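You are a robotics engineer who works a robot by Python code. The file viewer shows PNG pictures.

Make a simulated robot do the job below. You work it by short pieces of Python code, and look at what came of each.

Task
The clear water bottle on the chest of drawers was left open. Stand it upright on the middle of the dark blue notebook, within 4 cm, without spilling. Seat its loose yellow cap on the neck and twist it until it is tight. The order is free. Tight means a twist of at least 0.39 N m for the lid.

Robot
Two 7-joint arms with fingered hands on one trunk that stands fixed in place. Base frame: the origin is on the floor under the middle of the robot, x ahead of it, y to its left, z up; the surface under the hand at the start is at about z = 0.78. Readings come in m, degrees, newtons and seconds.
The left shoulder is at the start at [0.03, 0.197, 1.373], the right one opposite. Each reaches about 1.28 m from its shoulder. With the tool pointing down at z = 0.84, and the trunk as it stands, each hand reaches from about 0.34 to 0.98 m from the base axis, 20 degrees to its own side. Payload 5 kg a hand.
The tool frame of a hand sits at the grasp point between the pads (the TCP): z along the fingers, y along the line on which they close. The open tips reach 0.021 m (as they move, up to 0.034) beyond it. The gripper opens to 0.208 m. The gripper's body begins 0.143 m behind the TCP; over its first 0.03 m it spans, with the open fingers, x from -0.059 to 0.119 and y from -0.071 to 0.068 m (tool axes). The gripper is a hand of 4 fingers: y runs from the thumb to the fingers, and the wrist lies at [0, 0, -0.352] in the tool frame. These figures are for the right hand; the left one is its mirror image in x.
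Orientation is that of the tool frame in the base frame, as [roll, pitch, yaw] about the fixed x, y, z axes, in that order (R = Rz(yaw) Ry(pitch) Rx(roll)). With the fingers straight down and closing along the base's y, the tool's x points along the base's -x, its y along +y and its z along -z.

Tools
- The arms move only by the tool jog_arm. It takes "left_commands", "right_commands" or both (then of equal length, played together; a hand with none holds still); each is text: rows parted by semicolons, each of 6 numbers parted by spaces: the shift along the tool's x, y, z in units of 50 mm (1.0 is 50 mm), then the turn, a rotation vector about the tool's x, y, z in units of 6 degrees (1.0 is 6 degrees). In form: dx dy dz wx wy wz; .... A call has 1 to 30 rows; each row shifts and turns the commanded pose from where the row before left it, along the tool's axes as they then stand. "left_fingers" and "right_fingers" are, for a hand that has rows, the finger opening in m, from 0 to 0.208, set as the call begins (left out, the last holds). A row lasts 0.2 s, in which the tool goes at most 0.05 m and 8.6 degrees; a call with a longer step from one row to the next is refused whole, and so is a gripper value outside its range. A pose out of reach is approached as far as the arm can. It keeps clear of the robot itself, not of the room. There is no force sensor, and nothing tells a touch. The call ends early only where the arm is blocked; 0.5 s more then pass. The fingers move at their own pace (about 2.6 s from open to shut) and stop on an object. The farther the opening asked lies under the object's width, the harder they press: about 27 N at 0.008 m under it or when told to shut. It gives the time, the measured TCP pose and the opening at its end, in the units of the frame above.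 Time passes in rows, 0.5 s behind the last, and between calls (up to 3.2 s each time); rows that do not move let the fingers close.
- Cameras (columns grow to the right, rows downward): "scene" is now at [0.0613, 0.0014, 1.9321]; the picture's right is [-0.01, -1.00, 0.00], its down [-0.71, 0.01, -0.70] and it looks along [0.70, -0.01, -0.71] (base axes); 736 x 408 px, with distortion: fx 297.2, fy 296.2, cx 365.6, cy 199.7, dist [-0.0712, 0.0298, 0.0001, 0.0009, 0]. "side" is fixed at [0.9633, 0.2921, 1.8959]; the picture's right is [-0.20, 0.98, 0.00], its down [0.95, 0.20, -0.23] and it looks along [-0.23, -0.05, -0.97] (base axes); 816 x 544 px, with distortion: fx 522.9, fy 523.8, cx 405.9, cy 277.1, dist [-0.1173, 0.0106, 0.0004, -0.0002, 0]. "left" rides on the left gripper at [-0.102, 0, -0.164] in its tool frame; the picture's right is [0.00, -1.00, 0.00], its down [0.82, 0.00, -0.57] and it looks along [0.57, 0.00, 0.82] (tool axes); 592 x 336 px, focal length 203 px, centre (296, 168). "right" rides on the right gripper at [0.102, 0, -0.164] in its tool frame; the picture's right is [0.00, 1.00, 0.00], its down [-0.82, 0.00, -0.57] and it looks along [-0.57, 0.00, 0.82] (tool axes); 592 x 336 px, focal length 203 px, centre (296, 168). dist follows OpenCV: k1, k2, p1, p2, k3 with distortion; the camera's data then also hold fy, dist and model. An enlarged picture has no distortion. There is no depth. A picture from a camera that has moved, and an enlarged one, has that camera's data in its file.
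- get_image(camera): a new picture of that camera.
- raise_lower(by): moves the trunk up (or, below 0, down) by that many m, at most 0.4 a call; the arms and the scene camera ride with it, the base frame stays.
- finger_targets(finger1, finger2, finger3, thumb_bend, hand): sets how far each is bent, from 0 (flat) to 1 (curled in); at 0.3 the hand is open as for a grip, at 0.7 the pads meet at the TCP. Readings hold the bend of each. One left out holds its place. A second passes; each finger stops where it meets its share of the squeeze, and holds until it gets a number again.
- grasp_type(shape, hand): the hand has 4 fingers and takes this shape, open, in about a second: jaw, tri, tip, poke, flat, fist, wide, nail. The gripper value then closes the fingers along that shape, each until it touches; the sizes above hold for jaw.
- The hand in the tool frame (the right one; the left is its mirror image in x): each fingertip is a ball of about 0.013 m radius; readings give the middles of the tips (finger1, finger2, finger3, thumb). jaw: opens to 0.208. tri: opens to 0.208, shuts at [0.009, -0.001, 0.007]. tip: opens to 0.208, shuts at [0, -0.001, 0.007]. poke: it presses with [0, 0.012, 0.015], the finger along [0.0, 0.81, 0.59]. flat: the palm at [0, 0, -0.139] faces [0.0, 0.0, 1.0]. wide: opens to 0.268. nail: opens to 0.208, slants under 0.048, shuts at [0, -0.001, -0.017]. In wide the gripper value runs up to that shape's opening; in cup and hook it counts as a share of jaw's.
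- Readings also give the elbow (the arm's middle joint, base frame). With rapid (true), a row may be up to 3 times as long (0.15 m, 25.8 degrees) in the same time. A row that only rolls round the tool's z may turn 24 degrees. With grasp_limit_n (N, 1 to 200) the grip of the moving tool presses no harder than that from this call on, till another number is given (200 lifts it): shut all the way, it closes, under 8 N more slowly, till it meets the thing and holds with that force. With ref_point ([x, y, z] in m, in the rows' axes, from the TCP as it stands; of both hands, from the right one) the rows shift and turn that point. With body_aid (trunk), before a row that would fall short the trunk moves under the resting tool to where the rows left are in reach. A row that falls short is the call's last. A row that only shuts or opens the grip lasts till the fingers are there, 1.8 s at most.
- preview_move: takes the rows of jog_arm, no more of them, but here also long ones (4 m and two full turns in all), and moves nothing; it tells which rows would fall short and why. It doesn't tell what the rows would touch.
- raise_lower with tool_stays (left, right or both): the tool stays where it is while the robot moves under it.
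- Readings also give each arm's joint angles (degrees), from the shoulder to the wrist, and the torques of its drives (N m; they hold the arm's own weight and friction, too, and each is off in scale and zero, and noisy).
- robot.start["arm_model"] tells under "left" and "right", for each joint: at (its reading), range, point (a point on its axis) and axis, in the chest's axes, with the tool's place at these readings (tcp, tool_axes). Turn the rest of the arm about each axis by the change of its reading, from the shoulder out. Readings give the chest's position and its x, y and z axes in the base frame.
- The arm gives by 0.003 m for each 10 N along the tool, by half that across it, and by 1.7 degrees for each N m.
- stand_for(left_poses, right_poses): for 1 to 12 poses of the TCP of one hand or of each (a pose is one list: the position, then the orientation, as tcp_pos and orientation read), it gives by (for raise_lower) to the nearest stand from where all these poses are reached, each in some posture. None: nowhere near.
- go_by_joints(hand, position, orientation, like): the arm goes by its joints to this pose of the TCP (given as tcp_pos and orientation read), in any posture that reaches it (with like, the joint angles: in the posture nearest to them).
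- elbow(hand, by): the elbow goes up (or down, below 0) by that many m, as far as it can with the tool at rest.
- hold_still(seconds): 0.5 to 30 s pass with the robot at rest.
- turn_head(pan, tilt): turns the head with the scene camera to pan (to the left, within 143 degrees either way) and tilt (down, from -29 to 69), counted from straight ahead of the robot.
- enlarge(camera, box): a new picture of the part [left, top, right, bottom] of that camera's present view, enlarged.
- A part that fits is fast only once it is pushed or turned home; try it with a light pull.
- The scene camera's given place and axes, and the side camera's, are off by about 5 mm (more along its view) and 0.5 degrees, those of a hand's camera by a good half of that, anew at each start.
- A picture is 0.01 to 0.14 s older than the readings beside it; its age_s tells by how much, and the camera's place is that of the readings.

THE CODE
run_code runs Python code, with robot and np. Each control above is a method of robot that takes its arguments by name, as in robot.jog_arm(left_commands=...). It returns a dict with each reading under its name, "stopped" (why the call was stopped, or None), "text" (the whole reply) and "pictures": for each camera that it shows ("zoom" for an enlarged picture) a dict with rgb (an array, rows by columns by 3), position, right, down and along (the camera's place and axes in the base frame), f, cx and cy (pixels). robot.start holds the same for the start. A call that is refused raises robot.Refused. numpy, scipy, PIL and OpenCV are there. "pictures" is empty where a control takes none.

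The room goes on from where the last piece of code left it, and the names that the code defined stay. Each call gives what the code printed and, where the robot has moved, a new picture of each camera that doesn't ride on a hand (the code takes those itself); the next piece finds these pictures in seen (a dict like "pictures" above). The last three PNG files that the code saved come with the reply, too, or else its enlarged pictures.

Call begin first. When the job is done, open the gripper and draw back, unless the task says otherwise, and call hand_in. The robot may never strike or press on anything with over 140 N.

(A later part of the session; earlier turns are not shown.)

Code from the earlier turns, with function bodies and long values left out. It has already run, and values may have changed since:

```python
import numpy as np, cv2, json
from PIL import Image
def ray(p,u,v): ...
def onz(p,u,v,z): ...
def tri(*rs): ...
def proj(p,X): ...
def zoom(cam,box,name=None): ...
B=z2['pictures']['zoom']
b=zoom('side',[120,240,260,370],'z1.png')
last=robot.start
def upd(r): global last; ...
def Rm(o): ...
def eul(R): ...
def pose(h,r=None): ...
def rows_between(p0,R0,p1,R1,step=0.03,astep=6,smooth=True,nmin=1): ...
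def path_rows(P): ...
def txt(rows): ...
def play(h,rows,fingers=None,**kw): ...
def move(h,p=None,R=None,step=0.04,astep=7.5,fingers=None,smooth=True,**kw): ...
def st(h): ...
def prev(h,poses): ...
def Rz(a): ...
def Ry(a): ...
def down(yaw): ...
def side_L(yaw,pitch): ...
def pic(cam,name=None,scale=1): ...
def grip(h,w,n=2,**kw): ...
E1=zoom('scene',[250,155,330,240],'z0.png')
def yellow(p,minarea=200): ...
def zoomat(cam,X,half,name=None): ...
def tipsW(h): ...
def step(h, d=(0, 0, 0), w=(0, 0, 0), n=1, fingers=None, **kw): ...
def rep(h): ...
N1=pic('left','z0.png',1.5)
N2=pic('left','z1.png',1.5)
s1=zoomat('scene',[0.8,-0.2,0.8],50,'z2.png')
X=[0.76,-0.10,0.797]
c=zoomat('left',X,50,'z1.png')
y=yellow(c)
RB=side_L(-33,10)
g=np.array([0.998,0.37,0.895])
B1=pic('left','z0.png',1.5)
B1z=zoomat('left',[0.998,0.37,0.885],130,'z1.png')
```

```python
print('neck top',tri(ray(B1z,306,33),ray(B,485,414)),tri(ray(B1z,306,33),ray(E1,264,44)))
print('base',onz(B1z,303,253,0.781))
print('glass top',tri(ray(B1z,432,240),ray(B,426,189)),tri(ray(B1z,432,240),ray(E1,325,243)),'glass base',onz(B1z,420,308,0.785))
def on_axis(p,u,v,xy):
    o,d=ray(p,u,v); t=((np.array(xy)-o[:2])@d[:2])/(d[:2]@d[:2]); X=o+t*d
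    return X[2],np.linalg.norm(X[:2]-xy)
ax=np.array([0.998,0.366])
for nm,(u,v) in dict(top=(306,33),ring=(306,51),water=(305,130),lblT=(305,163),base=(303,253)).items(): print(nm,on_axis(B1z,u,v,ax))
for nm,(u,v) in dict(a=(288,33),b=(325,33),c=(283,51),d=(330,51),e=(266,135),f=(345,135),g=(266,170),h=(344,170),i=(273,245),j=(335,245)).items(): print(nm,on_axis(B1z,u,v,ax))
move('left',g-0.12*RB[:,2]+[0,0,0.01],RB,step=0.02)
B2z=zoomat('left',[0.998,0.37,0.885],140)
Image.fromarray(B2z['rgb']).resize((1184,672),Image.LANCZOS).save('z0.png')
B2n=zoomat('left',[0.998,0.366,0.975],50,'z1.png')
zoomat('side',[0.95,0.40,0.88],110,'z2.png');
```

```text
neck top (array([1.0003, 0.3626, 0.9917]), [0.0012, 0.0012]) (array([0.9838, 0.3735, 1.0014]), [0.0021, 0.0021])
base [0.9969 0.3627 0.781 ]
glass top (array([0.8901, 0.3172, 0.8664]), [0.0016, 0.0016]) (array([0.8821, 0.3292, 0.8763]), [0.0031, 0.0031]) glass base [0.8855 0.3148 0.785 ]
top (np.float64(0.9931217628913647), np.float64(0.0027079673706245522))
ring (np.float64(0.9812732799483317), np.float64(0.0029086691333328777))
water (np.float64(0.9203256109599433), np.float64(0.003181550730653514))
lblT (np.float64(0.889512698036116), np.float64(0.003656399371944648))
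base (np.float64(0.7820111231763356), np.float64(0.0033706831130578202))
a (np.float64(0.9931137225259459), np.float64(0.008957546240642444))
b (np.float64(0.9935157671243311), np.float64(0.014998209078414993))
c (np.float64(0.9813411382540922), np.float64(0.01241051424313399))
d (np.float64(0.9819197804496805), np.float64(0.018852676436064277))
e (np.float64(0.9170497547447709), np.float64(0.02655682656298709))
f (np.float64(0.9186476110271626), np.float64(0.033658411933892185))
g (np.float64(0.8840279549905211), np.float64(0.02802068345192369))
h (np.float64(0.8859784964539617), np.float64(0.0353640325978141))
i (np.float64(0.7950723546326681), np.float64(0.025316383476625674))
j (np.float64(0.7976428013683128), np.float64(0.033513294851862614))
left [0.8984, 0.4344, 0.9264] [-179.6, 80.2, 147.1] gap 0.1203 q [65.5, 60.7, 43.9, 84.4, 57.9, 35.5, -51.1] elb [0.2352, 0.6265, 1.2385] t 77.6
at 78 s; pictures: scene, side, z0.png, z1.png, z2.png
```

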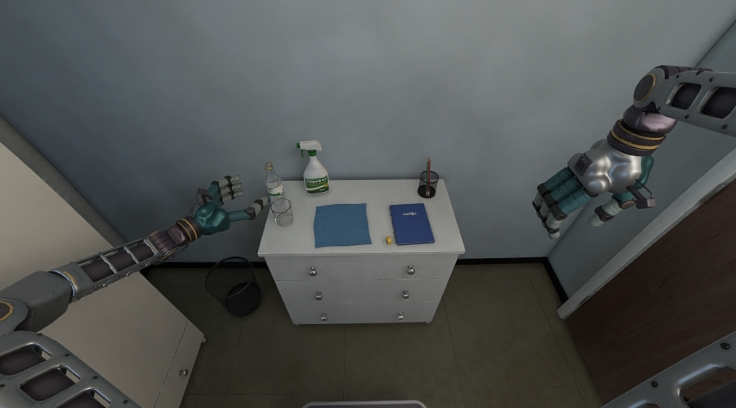

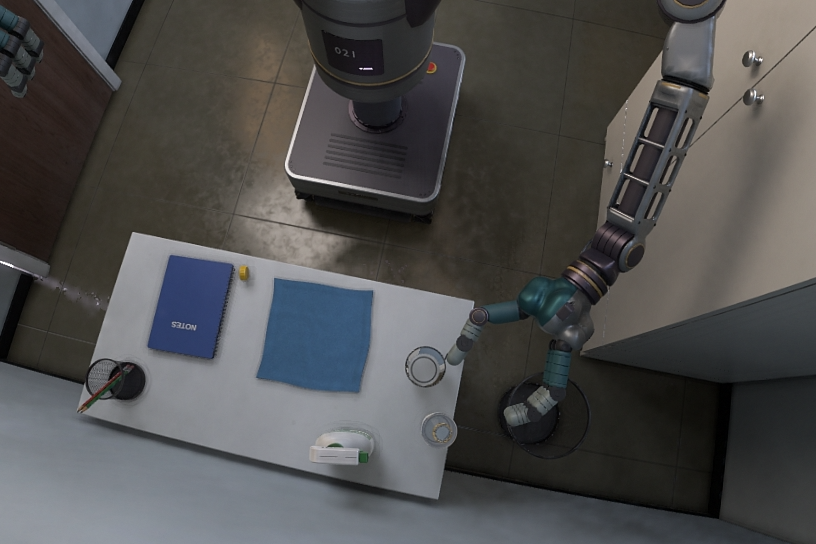

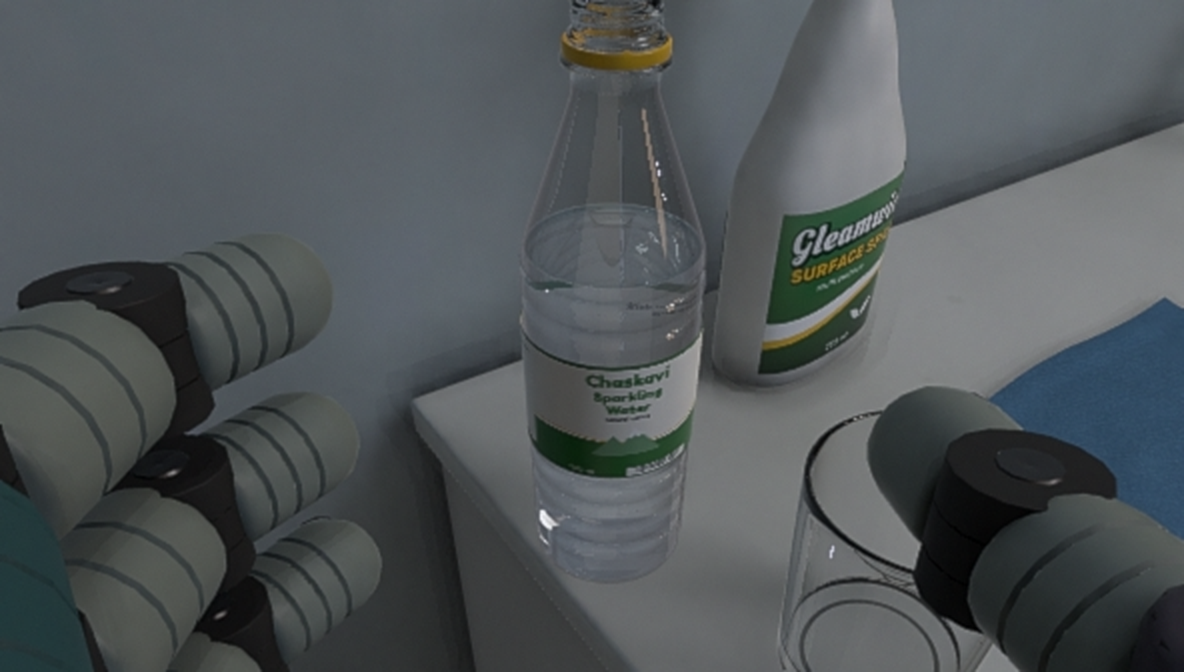

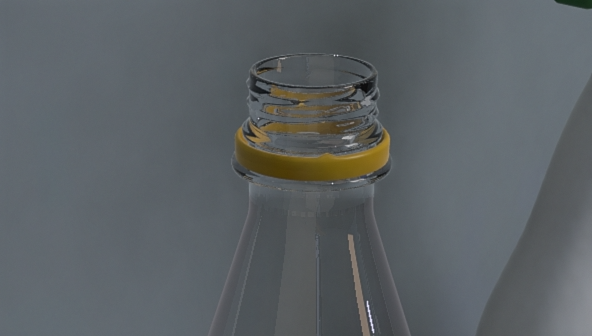

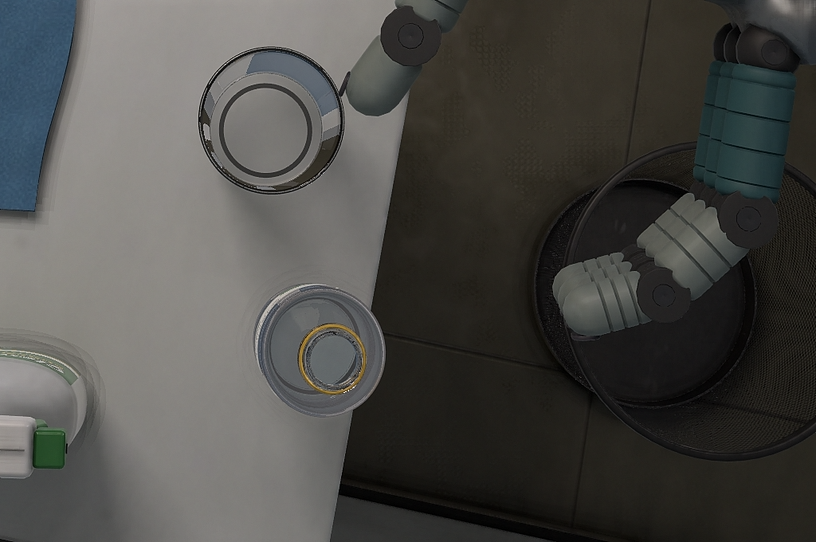

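```python
print('side cap',onz(B,311,97,0.793),'neck',tri(ray(B2n,314,70),ray(B,485,414)),tri(ray(B2n,314,70),ray(B1z,306,33)))
bx=np.array([0.9995,0.3655])
RB=side_L(-35,5)
gB=np.r_[bx,0.893]-0.006*RB[:,2]
move('left',gB-0.07*RB[:,2]+[0,0,0.012],RB,step=0.015,fingers=0.10)
zoomat('scene',[0.92,0.38,0.88],45,'z0.png')
move('left',gB+[0,0,0.006],RB,step=0.012)
B3=pic('left','z1.png',1.5)
zoomat('side',[0.95,0.40,0.88],90,'z2.png'); rep('left')
```

```text
side cap [0.8416 0.2353 0.793 ] neck (array([1.0002, 0.3625, 0.9926]), [0.0012, 0.0012]) (array([0.9952, 0.3645, 0.9937]), [0.0001, 0.0001])
left [0.9382, 0.4087, 0.9114] [179.9, 84.9, 144.9] gap 0.1004 q [61.6, 67.6, 44.0, 76.7, 56.7, 39.2, -51.8] elb [0.2729, 0.611, 1.185] t 79.1
left [0.9952, 0.3697, 0.8994] [180.0, 84.9, 145.2] gap 0.1004 q [54.9, 71.9, 43.4, 69.4, 56.4, 37.3, -50.1] elb [0.3203, 0.5791, 1.1581] t 81.4
[0.9952, 0.3697, 0.8994] [180.0, 84.9, 145.2] gap 0.1004 f2 [-0.0005, 0.0631, 0.0073] th [-0.0002, -0.0652, 0.006] tq [-13.59, -49.1, 24.07, -7.58, 2.44, 3.87, -0.11]
at 81 s; pictures: scene, side, z0.png, z1.png, z2.png
```

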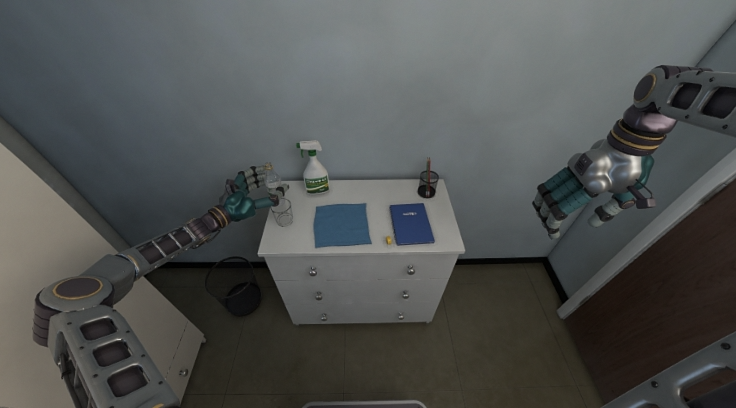

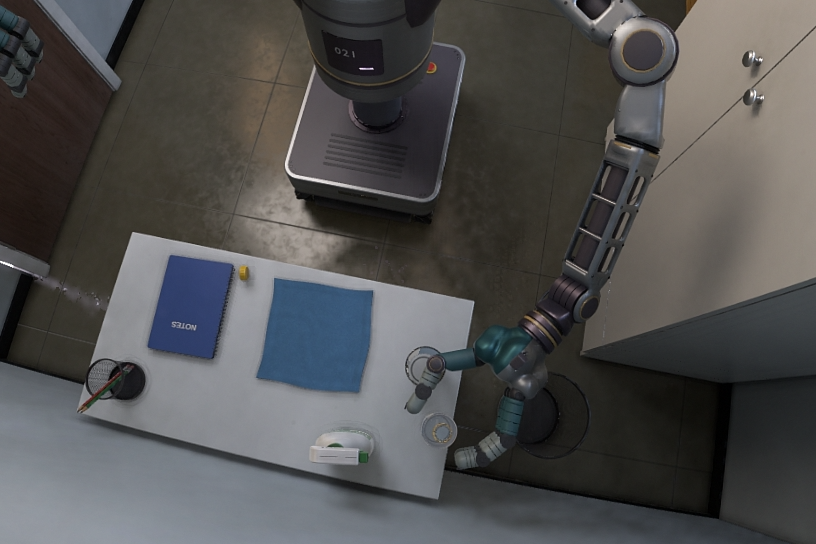

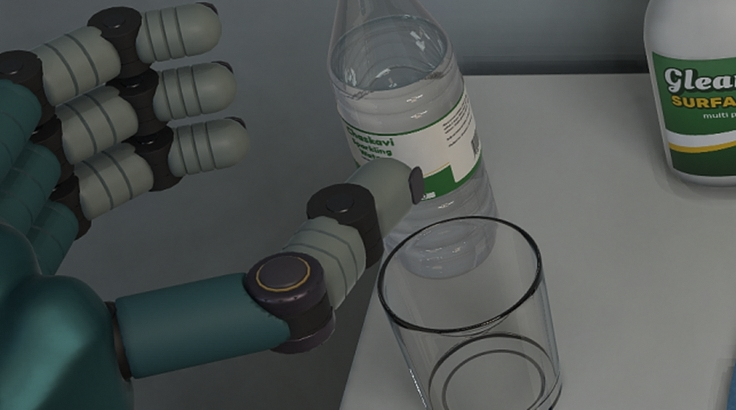

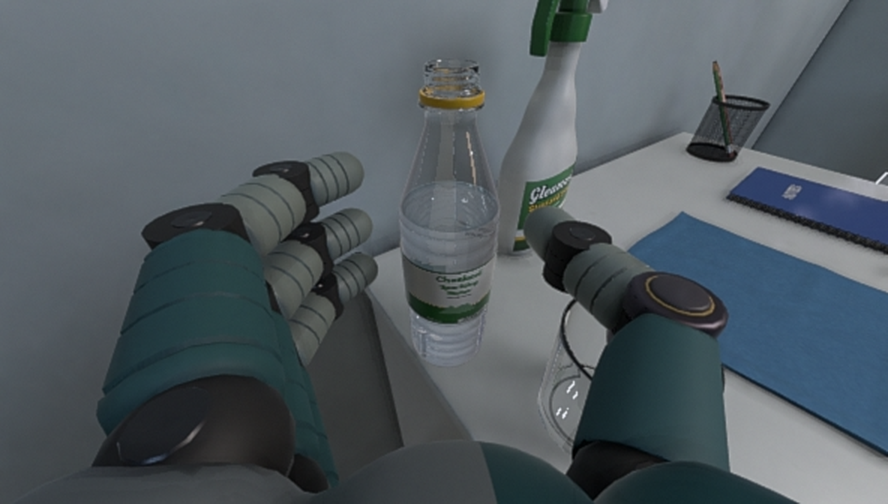

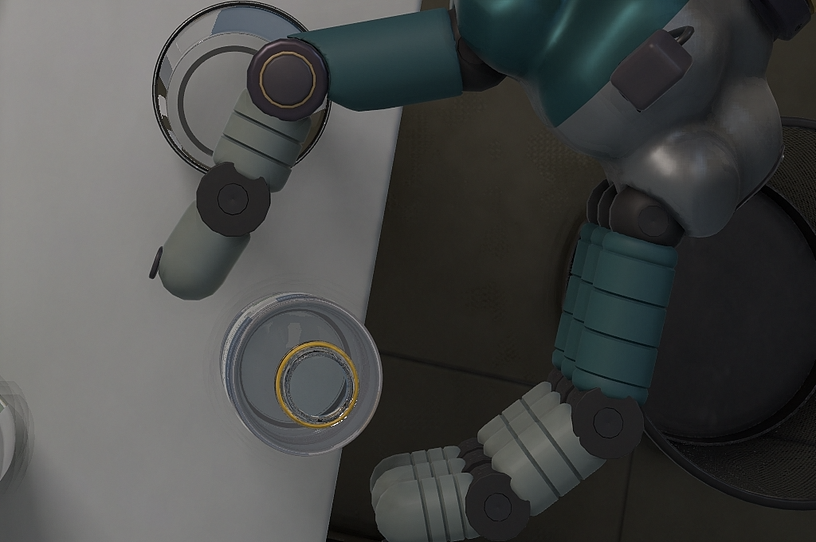

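```python
p,R=pose('left')
step('left',-0.0025*R[:,2]-0.001*R[:,1]+[0,0,-0.005],n=2)
grip('left',0.072,3,grasp_limit_n=18)
grip('left',0.0,1,grasp_limit_n=18); rep('left')
G0=pose('left'); print(G0[0])
B4=pic('left','z0.png',1.5)
step('left',(0,0,0.012),n=4); rep('left')
B5=pic('left','z1.png',1.5)
zoomat('side',[0.95,0.40,0.88],90,'z2.png'); print(last['left_fingertips'])
```

```text
left gap 0.072 bend [0.56, 0.56, 0.56, 0.56] tips [[-0.0364, 0.0486, 0.0085], [-0.0008, 0.0494, 0.0079], [0.0372, 0.0492, 0.0083], [-0.0005, -0.0513, 0.0059]]
left gap 0.0569 bend [0.61, 0.58, 0.58, 0.59] tips [[-0.0365, 0.0365, 0.0087], [-0.0002, 0.0426, 0.0093], [0.0367, 0.0433, 0.0082], [-0.0004, -0.046, 0.0054]]
[0.9927, 0.3716, 0.8947] [177.1, 85.3, 142.2] gap 0.0569 f2 [-0.0002, 0.0426, 0.0093] th [-0.0004, -0.046, 0.0054] tq [-15.06, -48.16, 23.06, -7.46, 2.33, 3.98, -0.05]
[0.9927 0.3716 0.8947]
[0.9917, 0.3704, 0.9064] [177.3, 85.1, 142.4] gap 0.056 f2 [-0.0009, 0.0417, 0.0082] th [0.0, -0.0418, 0.0048] tq [-14.89, -52.83, 26.3, -8.97, 3.09, 5.2, -0.14]
[[-0.0371, 0.0361, 0.009], [-0.0009, 0.0417, 0.0082], [0.0363, 0.041, 0.0076], [0.0, -0.0418, 0.0048]]
at 86 s; pictures: scene, side, z0.png, z1.png, z2.png
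```

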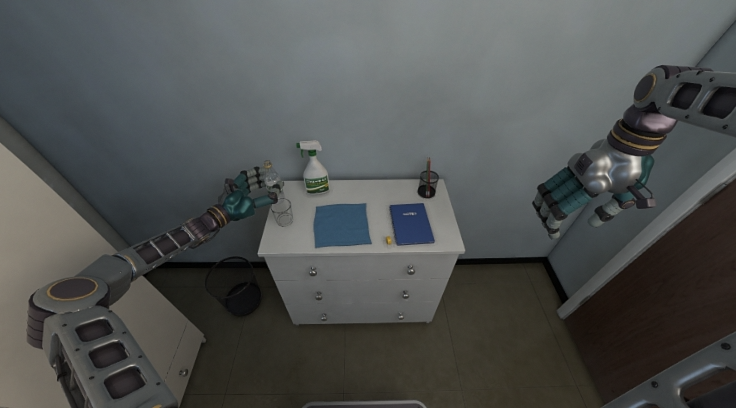

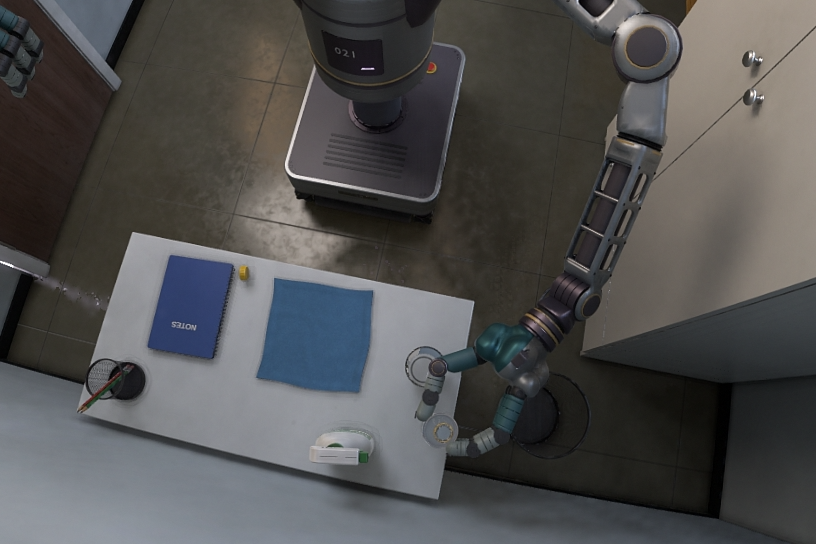

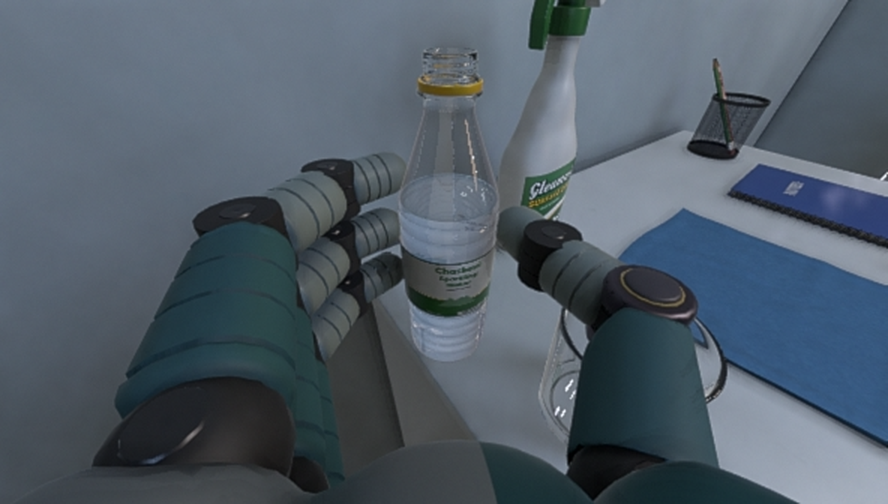

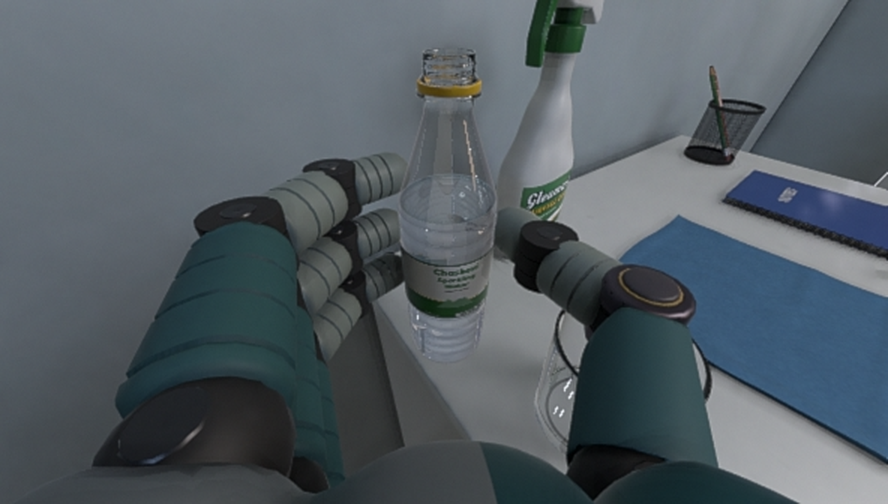

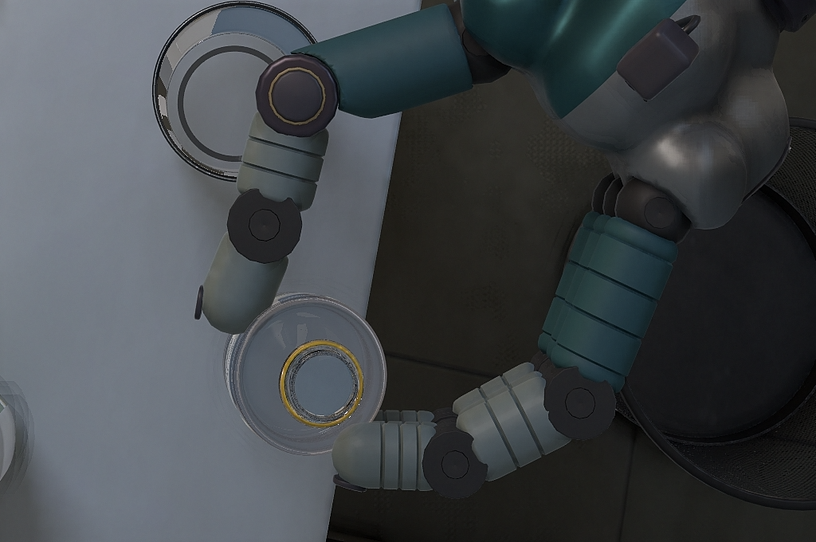

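```python
NB=np.array([onz(b,*q,0.794) for q in [(331,64),(600,100),(512,488),(229,445)]]); print(NB,NB.mean(0))
move('left',[0.990,0.372,1.02],RB,step=0.016)
print(last['left_fingertips'])
move('left',[0.87,0.33,1.02],RB,step=0.016)
print(last['left_fingertips'])
pic('left','z0.png',1.5)
prev('left',[([0.853,-0.197,0.96],side_L(-50,5)),([0.853,-0.197,0.905],side_L(-50,5))])
```

```text
[[ 0.7602 -0.29    0.794 ]
 [ 0.7503 -0.1405  0.794 ]
 [ 0.9609 -0.1273  0.794 ]
 [ 0.9693 -0.2787  0.794 ]] [ 0.8602 -0.2091  0.794 ]
left [0.9908, 0.3727, 1.0209] [-177.1, 85.3, 148.1] gap 0.056 q [55.4, 61.2, 45.1, 76.2, 59.4, 35.2, -45.4] elb [0.3003, 0.5852, 1.2491] t 89.0
[[-0.0371, 0.0361, 0.009], [-0.0009, 0.0417, 0.0082], [0.0363, 0.041, 0.0076], [0.0, -0.0418, 0.0048]]
left [0.8699, 0.3296, 1.0189] [-178.6, 84.9, 146.3] gap 0.0555 q [71.0, 58.4, 56.3, 100.7, 68.3, 26.6, -63.7] elb [0.2024, 0.6375, 1.2616] t 92.0
[[-0.0374, 0.0354, 0.0086], [-0.0009, 0.0417, 0.0082], [0.0363, 0.041, 0.0076], [0.0, -0.0418, 0.0048]]
every row is in reach
left fingertips at the last pose, as now bent (base frame): [[0.886, -0.183, 0.94], [0.889, -0.176, 0.903], [0.887, -0.174, 0.866], [0.823, -0.227, 0.903]]
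at 92 s; pictures: scene, side, z0.png
```

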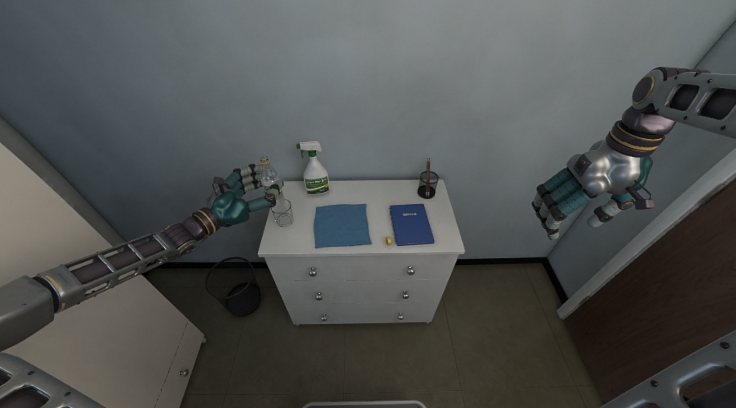

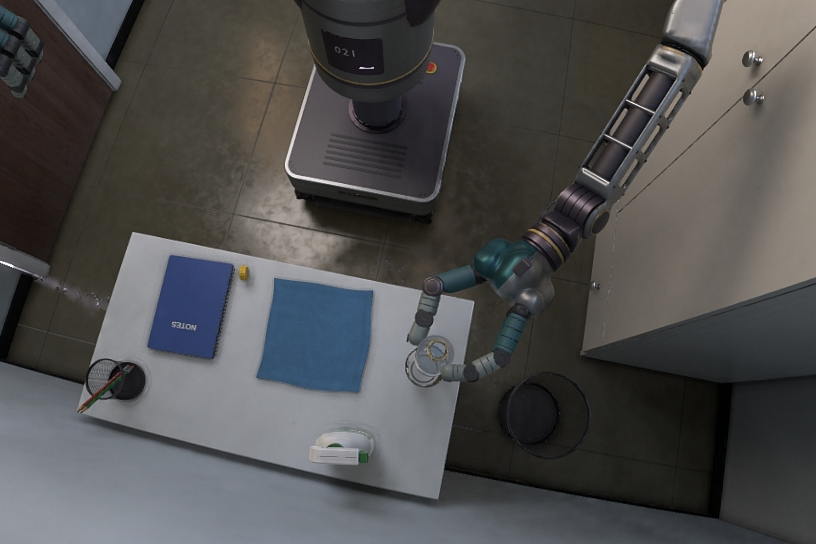

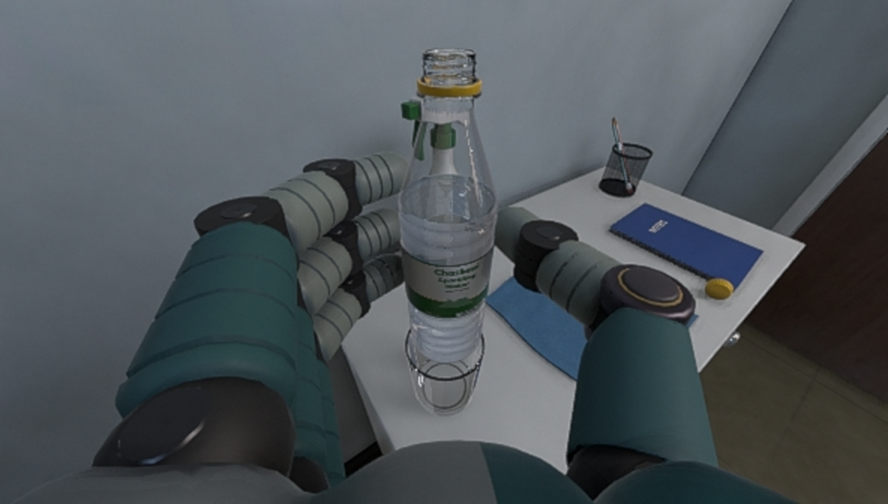

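```python
RN=side_L(-55,5); nb=np.array([0.858,-0.205])
move('left',[0.86,0.08,1.00],side_L(-48,5),step=0.02)
gN=np.r_[nb,0.895+0.013]-0.006*RN[:,2]
move('left',gN+[0,0,0.03],RN,step=0.02)
rep('left')
pic('left','z0.png',1.5)
zoomat('side',[0.86,-0.2,0.85],100,'z1.png')
zoomat('scene',[0.86,-0.2,0.88],70,'z2.png');
```

```text
left [0.8601, 0.0797, 1.0005] [178.0, 84.9, 130.1] gap 0.0555 q [59.7, 69.8, 60.7, 105.9, 73.1, 14.8, -77.0] elb [0.2933, 0.6005, 1.1816] t 96.1
left [0.8522, -0.1993, 0.9373] [-178.4, 85.0, 126.6] gap 0.0554 q [47.2, 107.2, 78.4, 100.0, 56.2, -13.6, -86.6] elb [0.371, 0.4312, 0.9321] t 101.5
[0.8522, -0.1993, 0.9373] [-178.4, 85.0, 126.6] gap 0.0554 f2 [-0.0009, 0.0417, 0.0082] th [0.0, -0.0418, 0.0048] tq [-15.24, -30.37, 28.13, 13.85, 0.16, 6.76, -0.12]
at 101 s; pictures: scene, side, z0.png, z1.png, z2.png
```

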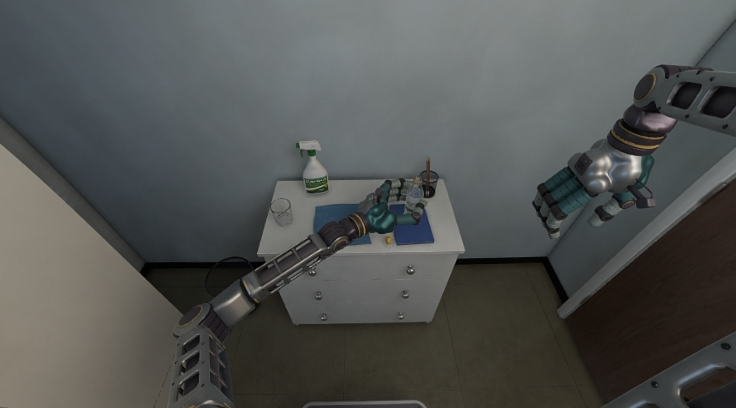

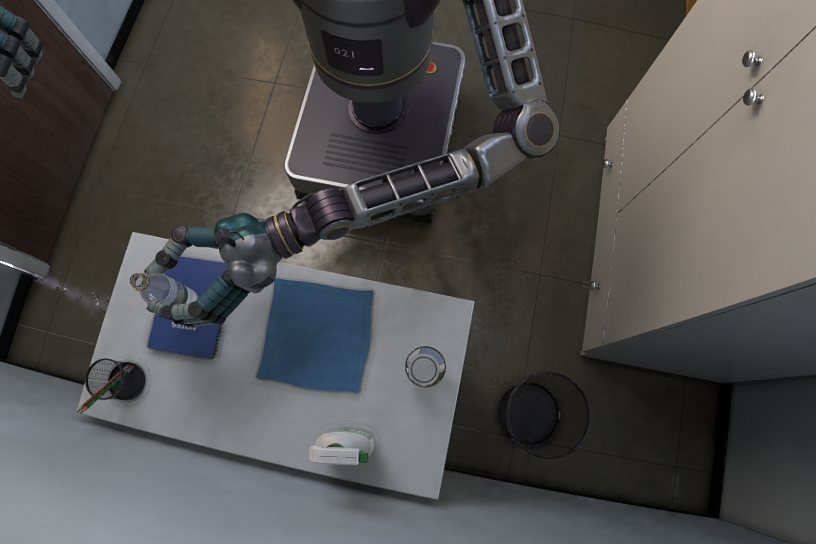

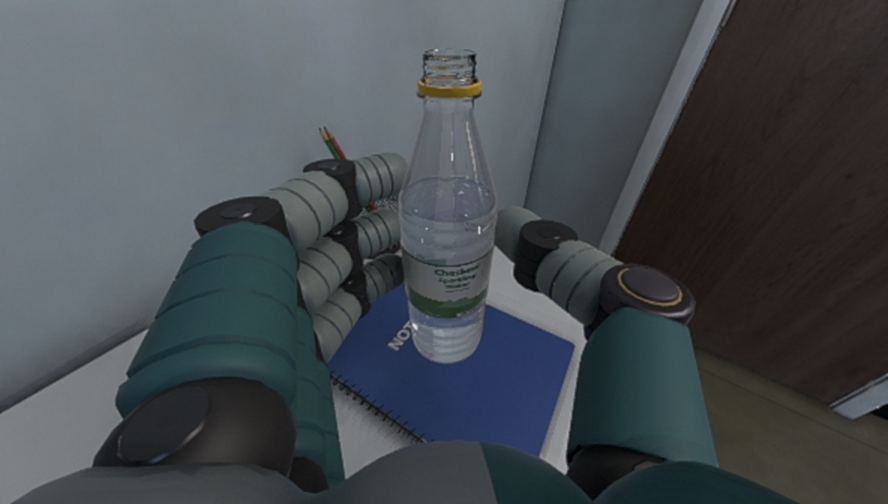

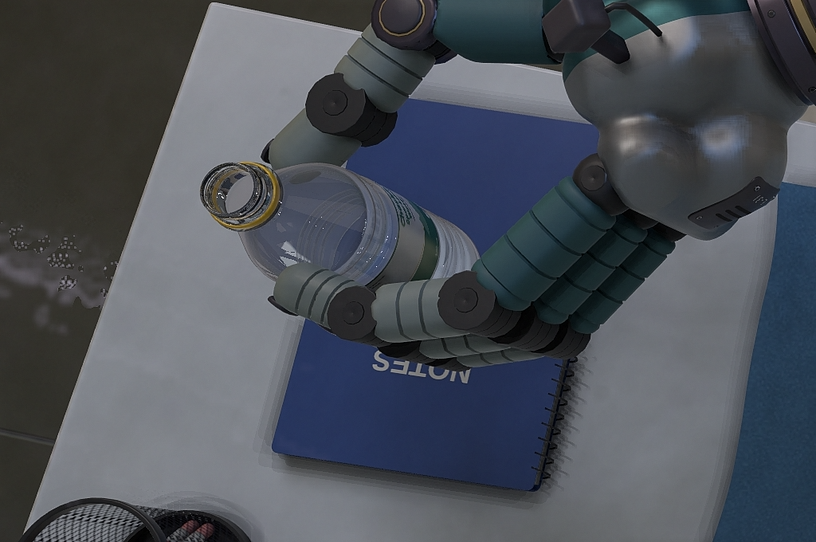

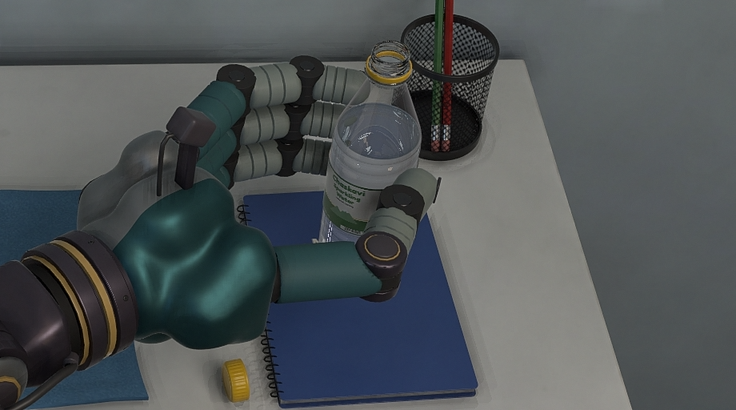

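```python
move('left',gN+[0.001,0,0.005],RN,step=0.008); rep('left')
for i in range(5):
    step('left',(0,0,-0.002)); rep('left')
    if last['left_joint torques'][5]<5.4: break
pic('left','z0.png',1.5);
```

```text
left [0.8573, -0.2005, 0.9131] [178.6, 84.7, 123.6] gap 0.0554 q [46.8, 106.6, 75.9, 98.0, 56.7, -10.6, -87.0] elb [0.3709, 0.4323, 0.9297] t 102.7
[0.8573, -0.2005, 0.9131] [178.6, 84.7, 123.6] gap 0.0554 f2 [-0.0009, 0.0417, 0.0082] th [0.0, -0.0418, 0.0048] tq [-14.74, -30.49, 28.31, 13.12, 0.15, 6.53, -0.05]
[0.8579, -0.2002, 0.9111] [178.4, 84.6, 123.5] gap 0.0554 f2 [-0.0009, 0.0417, 0.0082] th [0.0, -0.0418, 0.0048] tq [-15.14, -29.87, 28.01, 13.29, 0.12, 6.79, -0.09]
[0.8564, -0.2002, 0.9082] [178.8, 84.6, 123.8] gap 0.0554 f2 [-0.0009, 0.0417, 0.0082] th [0.0, -0.0418, 0.0048] tq [-15.21, -31.5, 28.33, 14.15, 0.08, 6.85, -0.18]
[0.8584, -0.1992, 0.9076] [178.7, 84.7, 123.5] gap 0.0554 f2 [-0.0009, 0.0417, 0.0082] th [0.0, -0.0418, 0.0048] tq [-14.74, -30.22, 26.8, 13.62, 0.11, 5.94, -0.13]
[0.8584, -0.1997, 0.9074] [177.6, 84.7, 122.6] gap 0.0554 f2 [-0.0009, 0.0417, 0.0082] th [0.0, -0.0418, 0.0048] tq [-13.46, -28.99, 25.16, 12.21, 0.07, 5.03, -0.05]
at 105 s; pictures: scene, side, z0.png
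```

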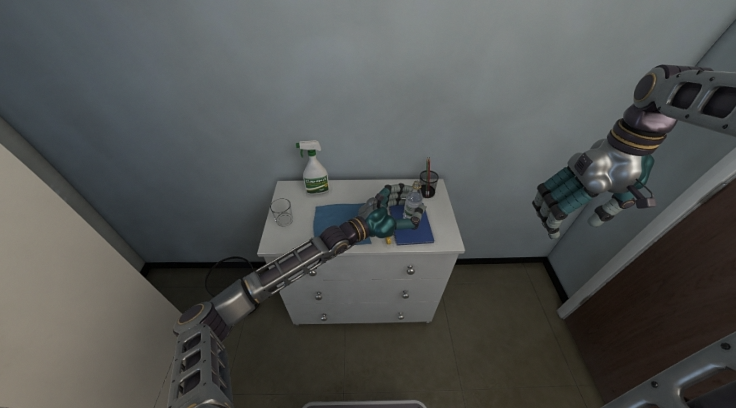

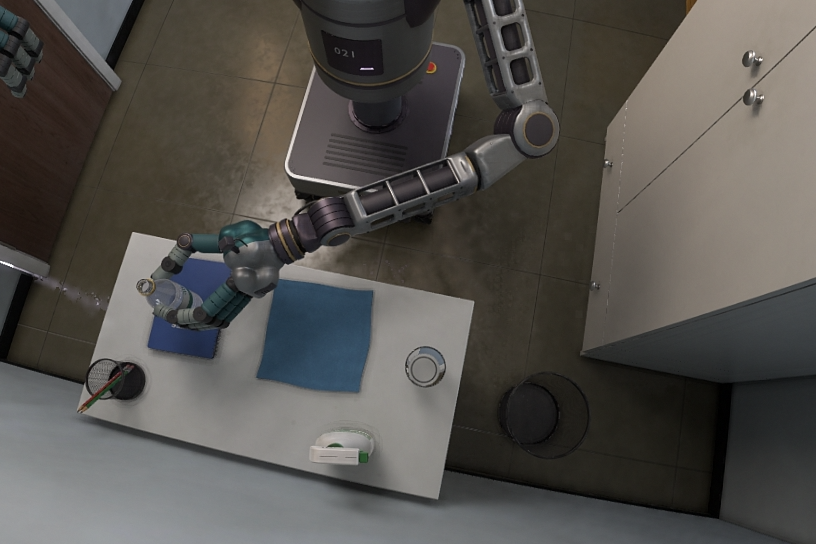

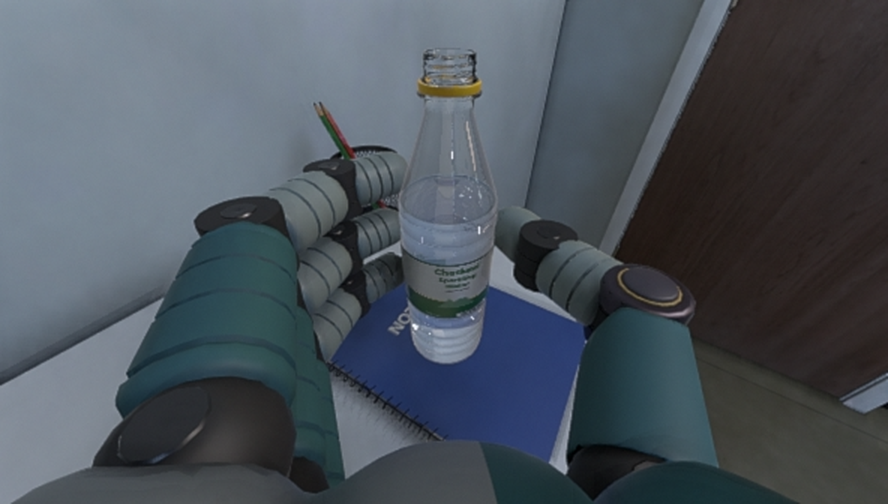

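```python
grip('left',0.066,3); grip('left',0.11,3); rep('left')
HN=pose('left'); LN=pic('left','z0.png',1.5); LNz=zoomat('left',[0.86,-0.205,0.995],50)
move('left',HN[0]-0.10*HN[1][:,2]+[0,0,0.02],RN,step=0.02)
LN2z=zoomat('left',[0.86,-0.205,0.995],50,'z1.png')
move('left',[0.72,0.10,1.05],side_L(-40,10))
move('left',[0.70,0.50,1.12],side_L(0,25))
zoomat('side',[0.84,-0.18,0.85],100,'z2.png');
```

```text
left gap 0.0657 bend [0.58, 0.57, 0.57, 0.58] tips [[-0.0372, 0.0438, 0.0075], [0.0, 0.0469, 0.008], [0.0372, 0.0454, 0.0077], [-0.0001, -0.0482, 0.0056]]
left gap 0.109 bend [0.49, 0.49, 0.49, 0.49] tips [[-0.0371, 0.0683, 0.0082], [0.0002, 0.0679, 0.0078], [0.0364, 0.0673, 0.0078], [0.0002, -0.0698, 0.0063]]
[0.8578, -0.2005, 0.906] [178.7, 84.6, 123.6] gap 0.109 f2 [0.0002, 0.0679, 0.0078] th [0.0002, -0.0698, 0.0063] tq [-13.83, -30.17, 25.83, 11.54, 0.06, 5.23, -0.07]
left [0.8009, -0.1186, 0.934] [176.5, 85.2, 121.8] gap 0.109 q [57.8, 101.3, 73.8, 109.6, 57.6, -10.1, -85.8] elb [0.3114, 0.51, 0.9465] t 109.7
left [0.7191, 0.1013, 1.05] [-178.4, 80.1, 141.4] gap 0.109 q [80.8, 96.5, 91.8, 133.4, 56.6, -32.4, -73.9] elb [0.1496, 0.6124, 0.9639] t 112.4
left [0.7004, 0.4994, 1.1189] [-179.7, 65.1, -179.9] gap 0.1091 q [97.4, 81.6, 113.3, 129.5, 60.6, -56.5, -55.9] elb [0.0069, 0.6708, 1.094] t 116.0
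at 116 s; pictures: scene, side, z0.png, z1.png, z2.png
```

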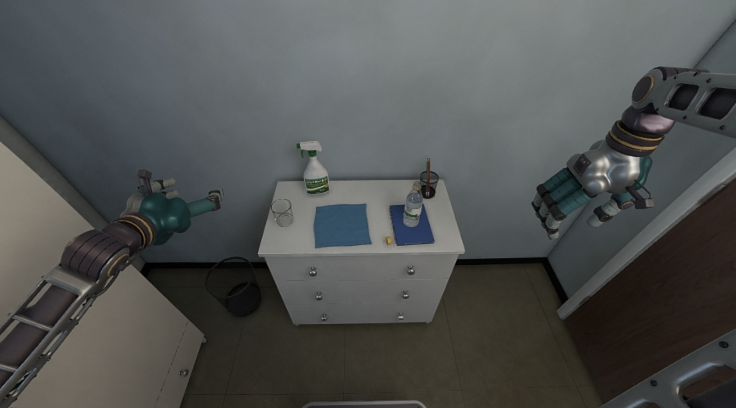

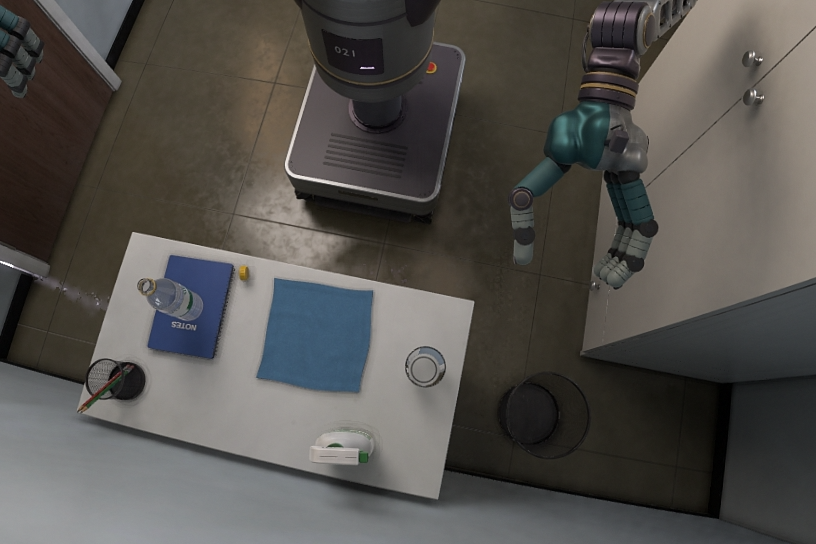

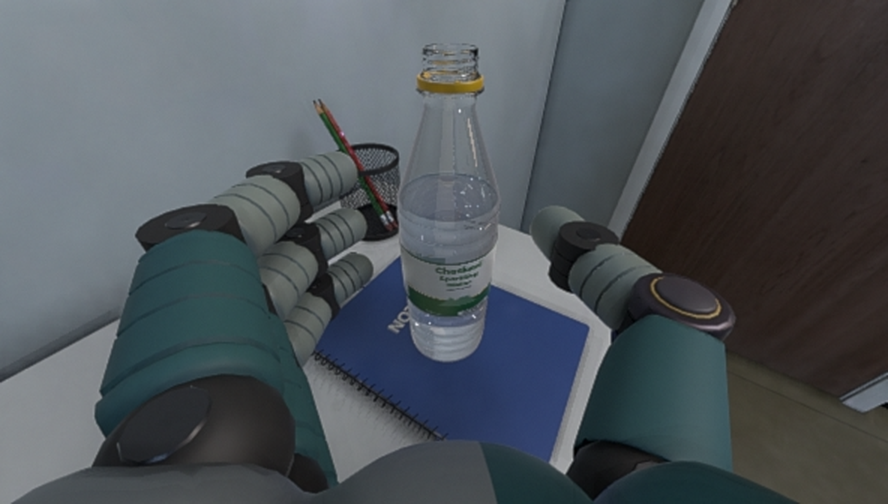

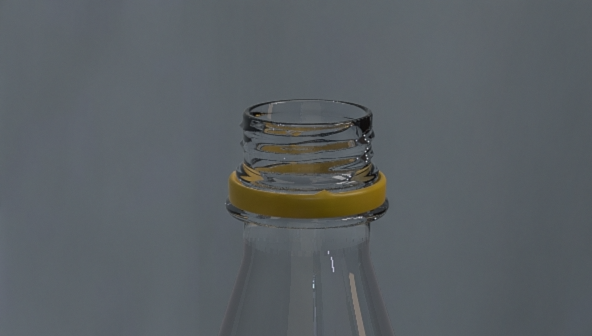

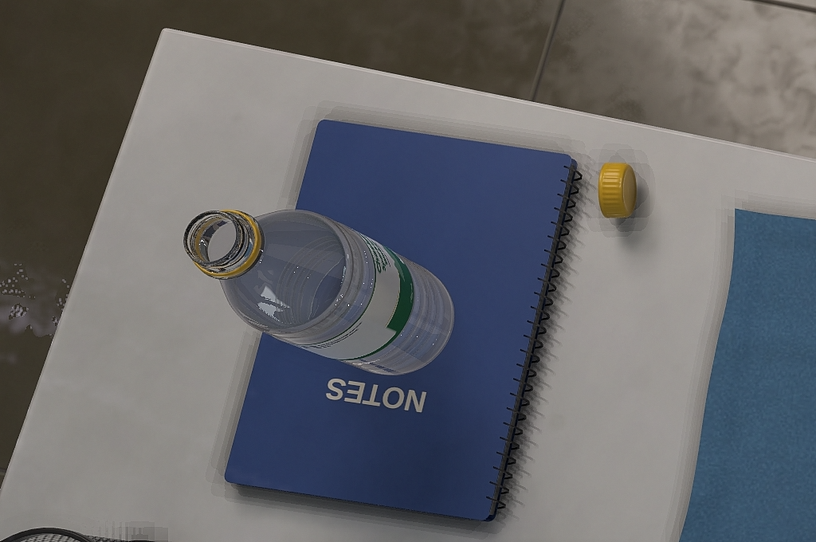

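```python
def tilt(yaw,a): return down(yaw)@Ry(a)     # a>0: tool z leans toward the tool's +x
print(tilt(100,60))
capP=np.array([0.764,-0.105,0.7965])
RP=tilt(100,60)
prev('right',[([0.62,-0.25,1.12],down(40)),([0.72,-0.03,1.05],tilt(100,25)),([0.755,-0.05,0.90],tilt(100,45)),(capP-0.06*RP[:,2],RP),(capP-0.007*RP[:,2],RP),([0.75,-0.05,1.08],tilt(100,30)),([0.80,-0.1,1.1],tilt(90,-30)),([0.86,-0.205,1.01],tilt(90,-30))])
```

```text
[[ 0.0868 -0.9848  0.1504]
 [-0.4924 -0.1736 -0.8529]
 [ 0.866   0.     -0.5   ]]
every row is in reach
right fingertips at the last pose, as now bent (base frame): [[0.797, -0.234, 0.986], [0.797, -0.202, 1.004], [0.797, -0.17, 1.023], [0.926, -0.203, 1.006]]
at 116 s; pictures: scene, side
```

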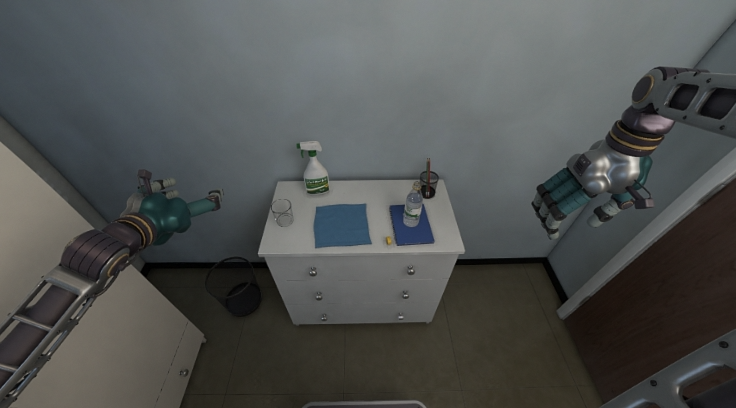

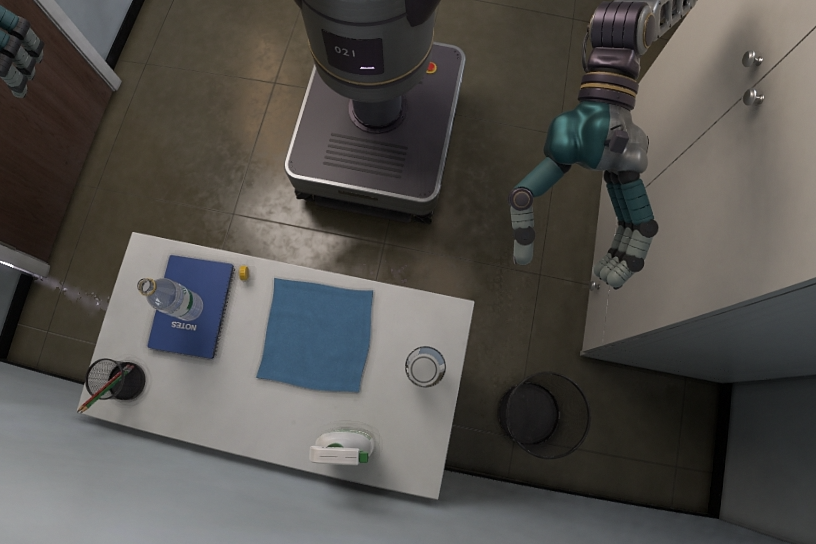

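```python
r=upd(robot.grasp_type(shape='tip',hand='right'))
move('right',[0.62,-0.25,1.12],down(40),fingers=0.05)
move('right',[0.72,-0.03,1.05],tilt(100,25))
move('right',[0.75,-0.06,0.90],tilt(100,35))
Ra=zoomat('right',capP,50,'z0.png'); ya=yellow(Ra); print([k[:2] for k in ya])
move('right',capP-0.07*RP[:,2]+[0,0,0.01],RP,step=0.025)
Rb=zoomat('right',capP,50,'z1.png'); yb=yellow(Rb); print([k[:2] for k in yb])
pic('right','z2.png',1.5)
print(tri(ray(Ra,*ya[0][1]),ray(Rb,*yb[0][1])),onz(Ra,*ya[0][1],0.7955),onz(Rb,*yb[0][1],0.7955)); print(tipsW('right'))
```

```text
right [0.6201, -0.2504, 1.1209] [179.9, 0.1, -140.0] gap 0.0505 q [12.3, 16.3, 20.9, 99.6, -27.2, 70.2, -111.6] elb [0.2005, -0.3736, 1.5877] t 120.7
right [0.7207, -0.0306, 1.0492] [180.0, -25.1, -80.0] gap 0.0505 q [-13.1, 47.6, 25.2, 81.1, -56.4, 87.8, -136.0] elb [0.3959, -0.2, 1.4821] t 123.7
right [0.7485, -0.0607, 0.898] [179.8, -34.8, -80.2] gap 0.0505 q [-13.9, 60.3, 17.9, 80.6, -66.3, 83.1, -128.7] elb [0.4489, -0.1539, 1.4017] t 125.5
[([238, 134, 124, 64, 6856], [299.5, 164.2])]
right [0.755, -0.0466, 0.8425] [179.9, -60.4, -79.4] gap 0.0505 q [-25.3, 79.8, 6.8, 66.2, -73.8, 96.3, -124.2] elb [0.4613, -0.0162, 1.2876] t 127.3
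[([219, 105, 142, 129, 15393], [289.3, 169.0])]
(array([ 0.7658, -0.1076,  0.7928]), [0.001, 0.001]) [ 0.7646 -0.1072  0.7955] [ 0.7665 -0.1056  0.7955]
[[ 0.5939 -0.0777  0.8845]
 [ 0.7194 -0.0607  0.8382]
 [ 0.5908 -0.0441  0.8189]
 [ 0.7961 -0.044   0.8396]]
at 127 s; pictures: scene, side, z0.png, z1.png, z2.png
```

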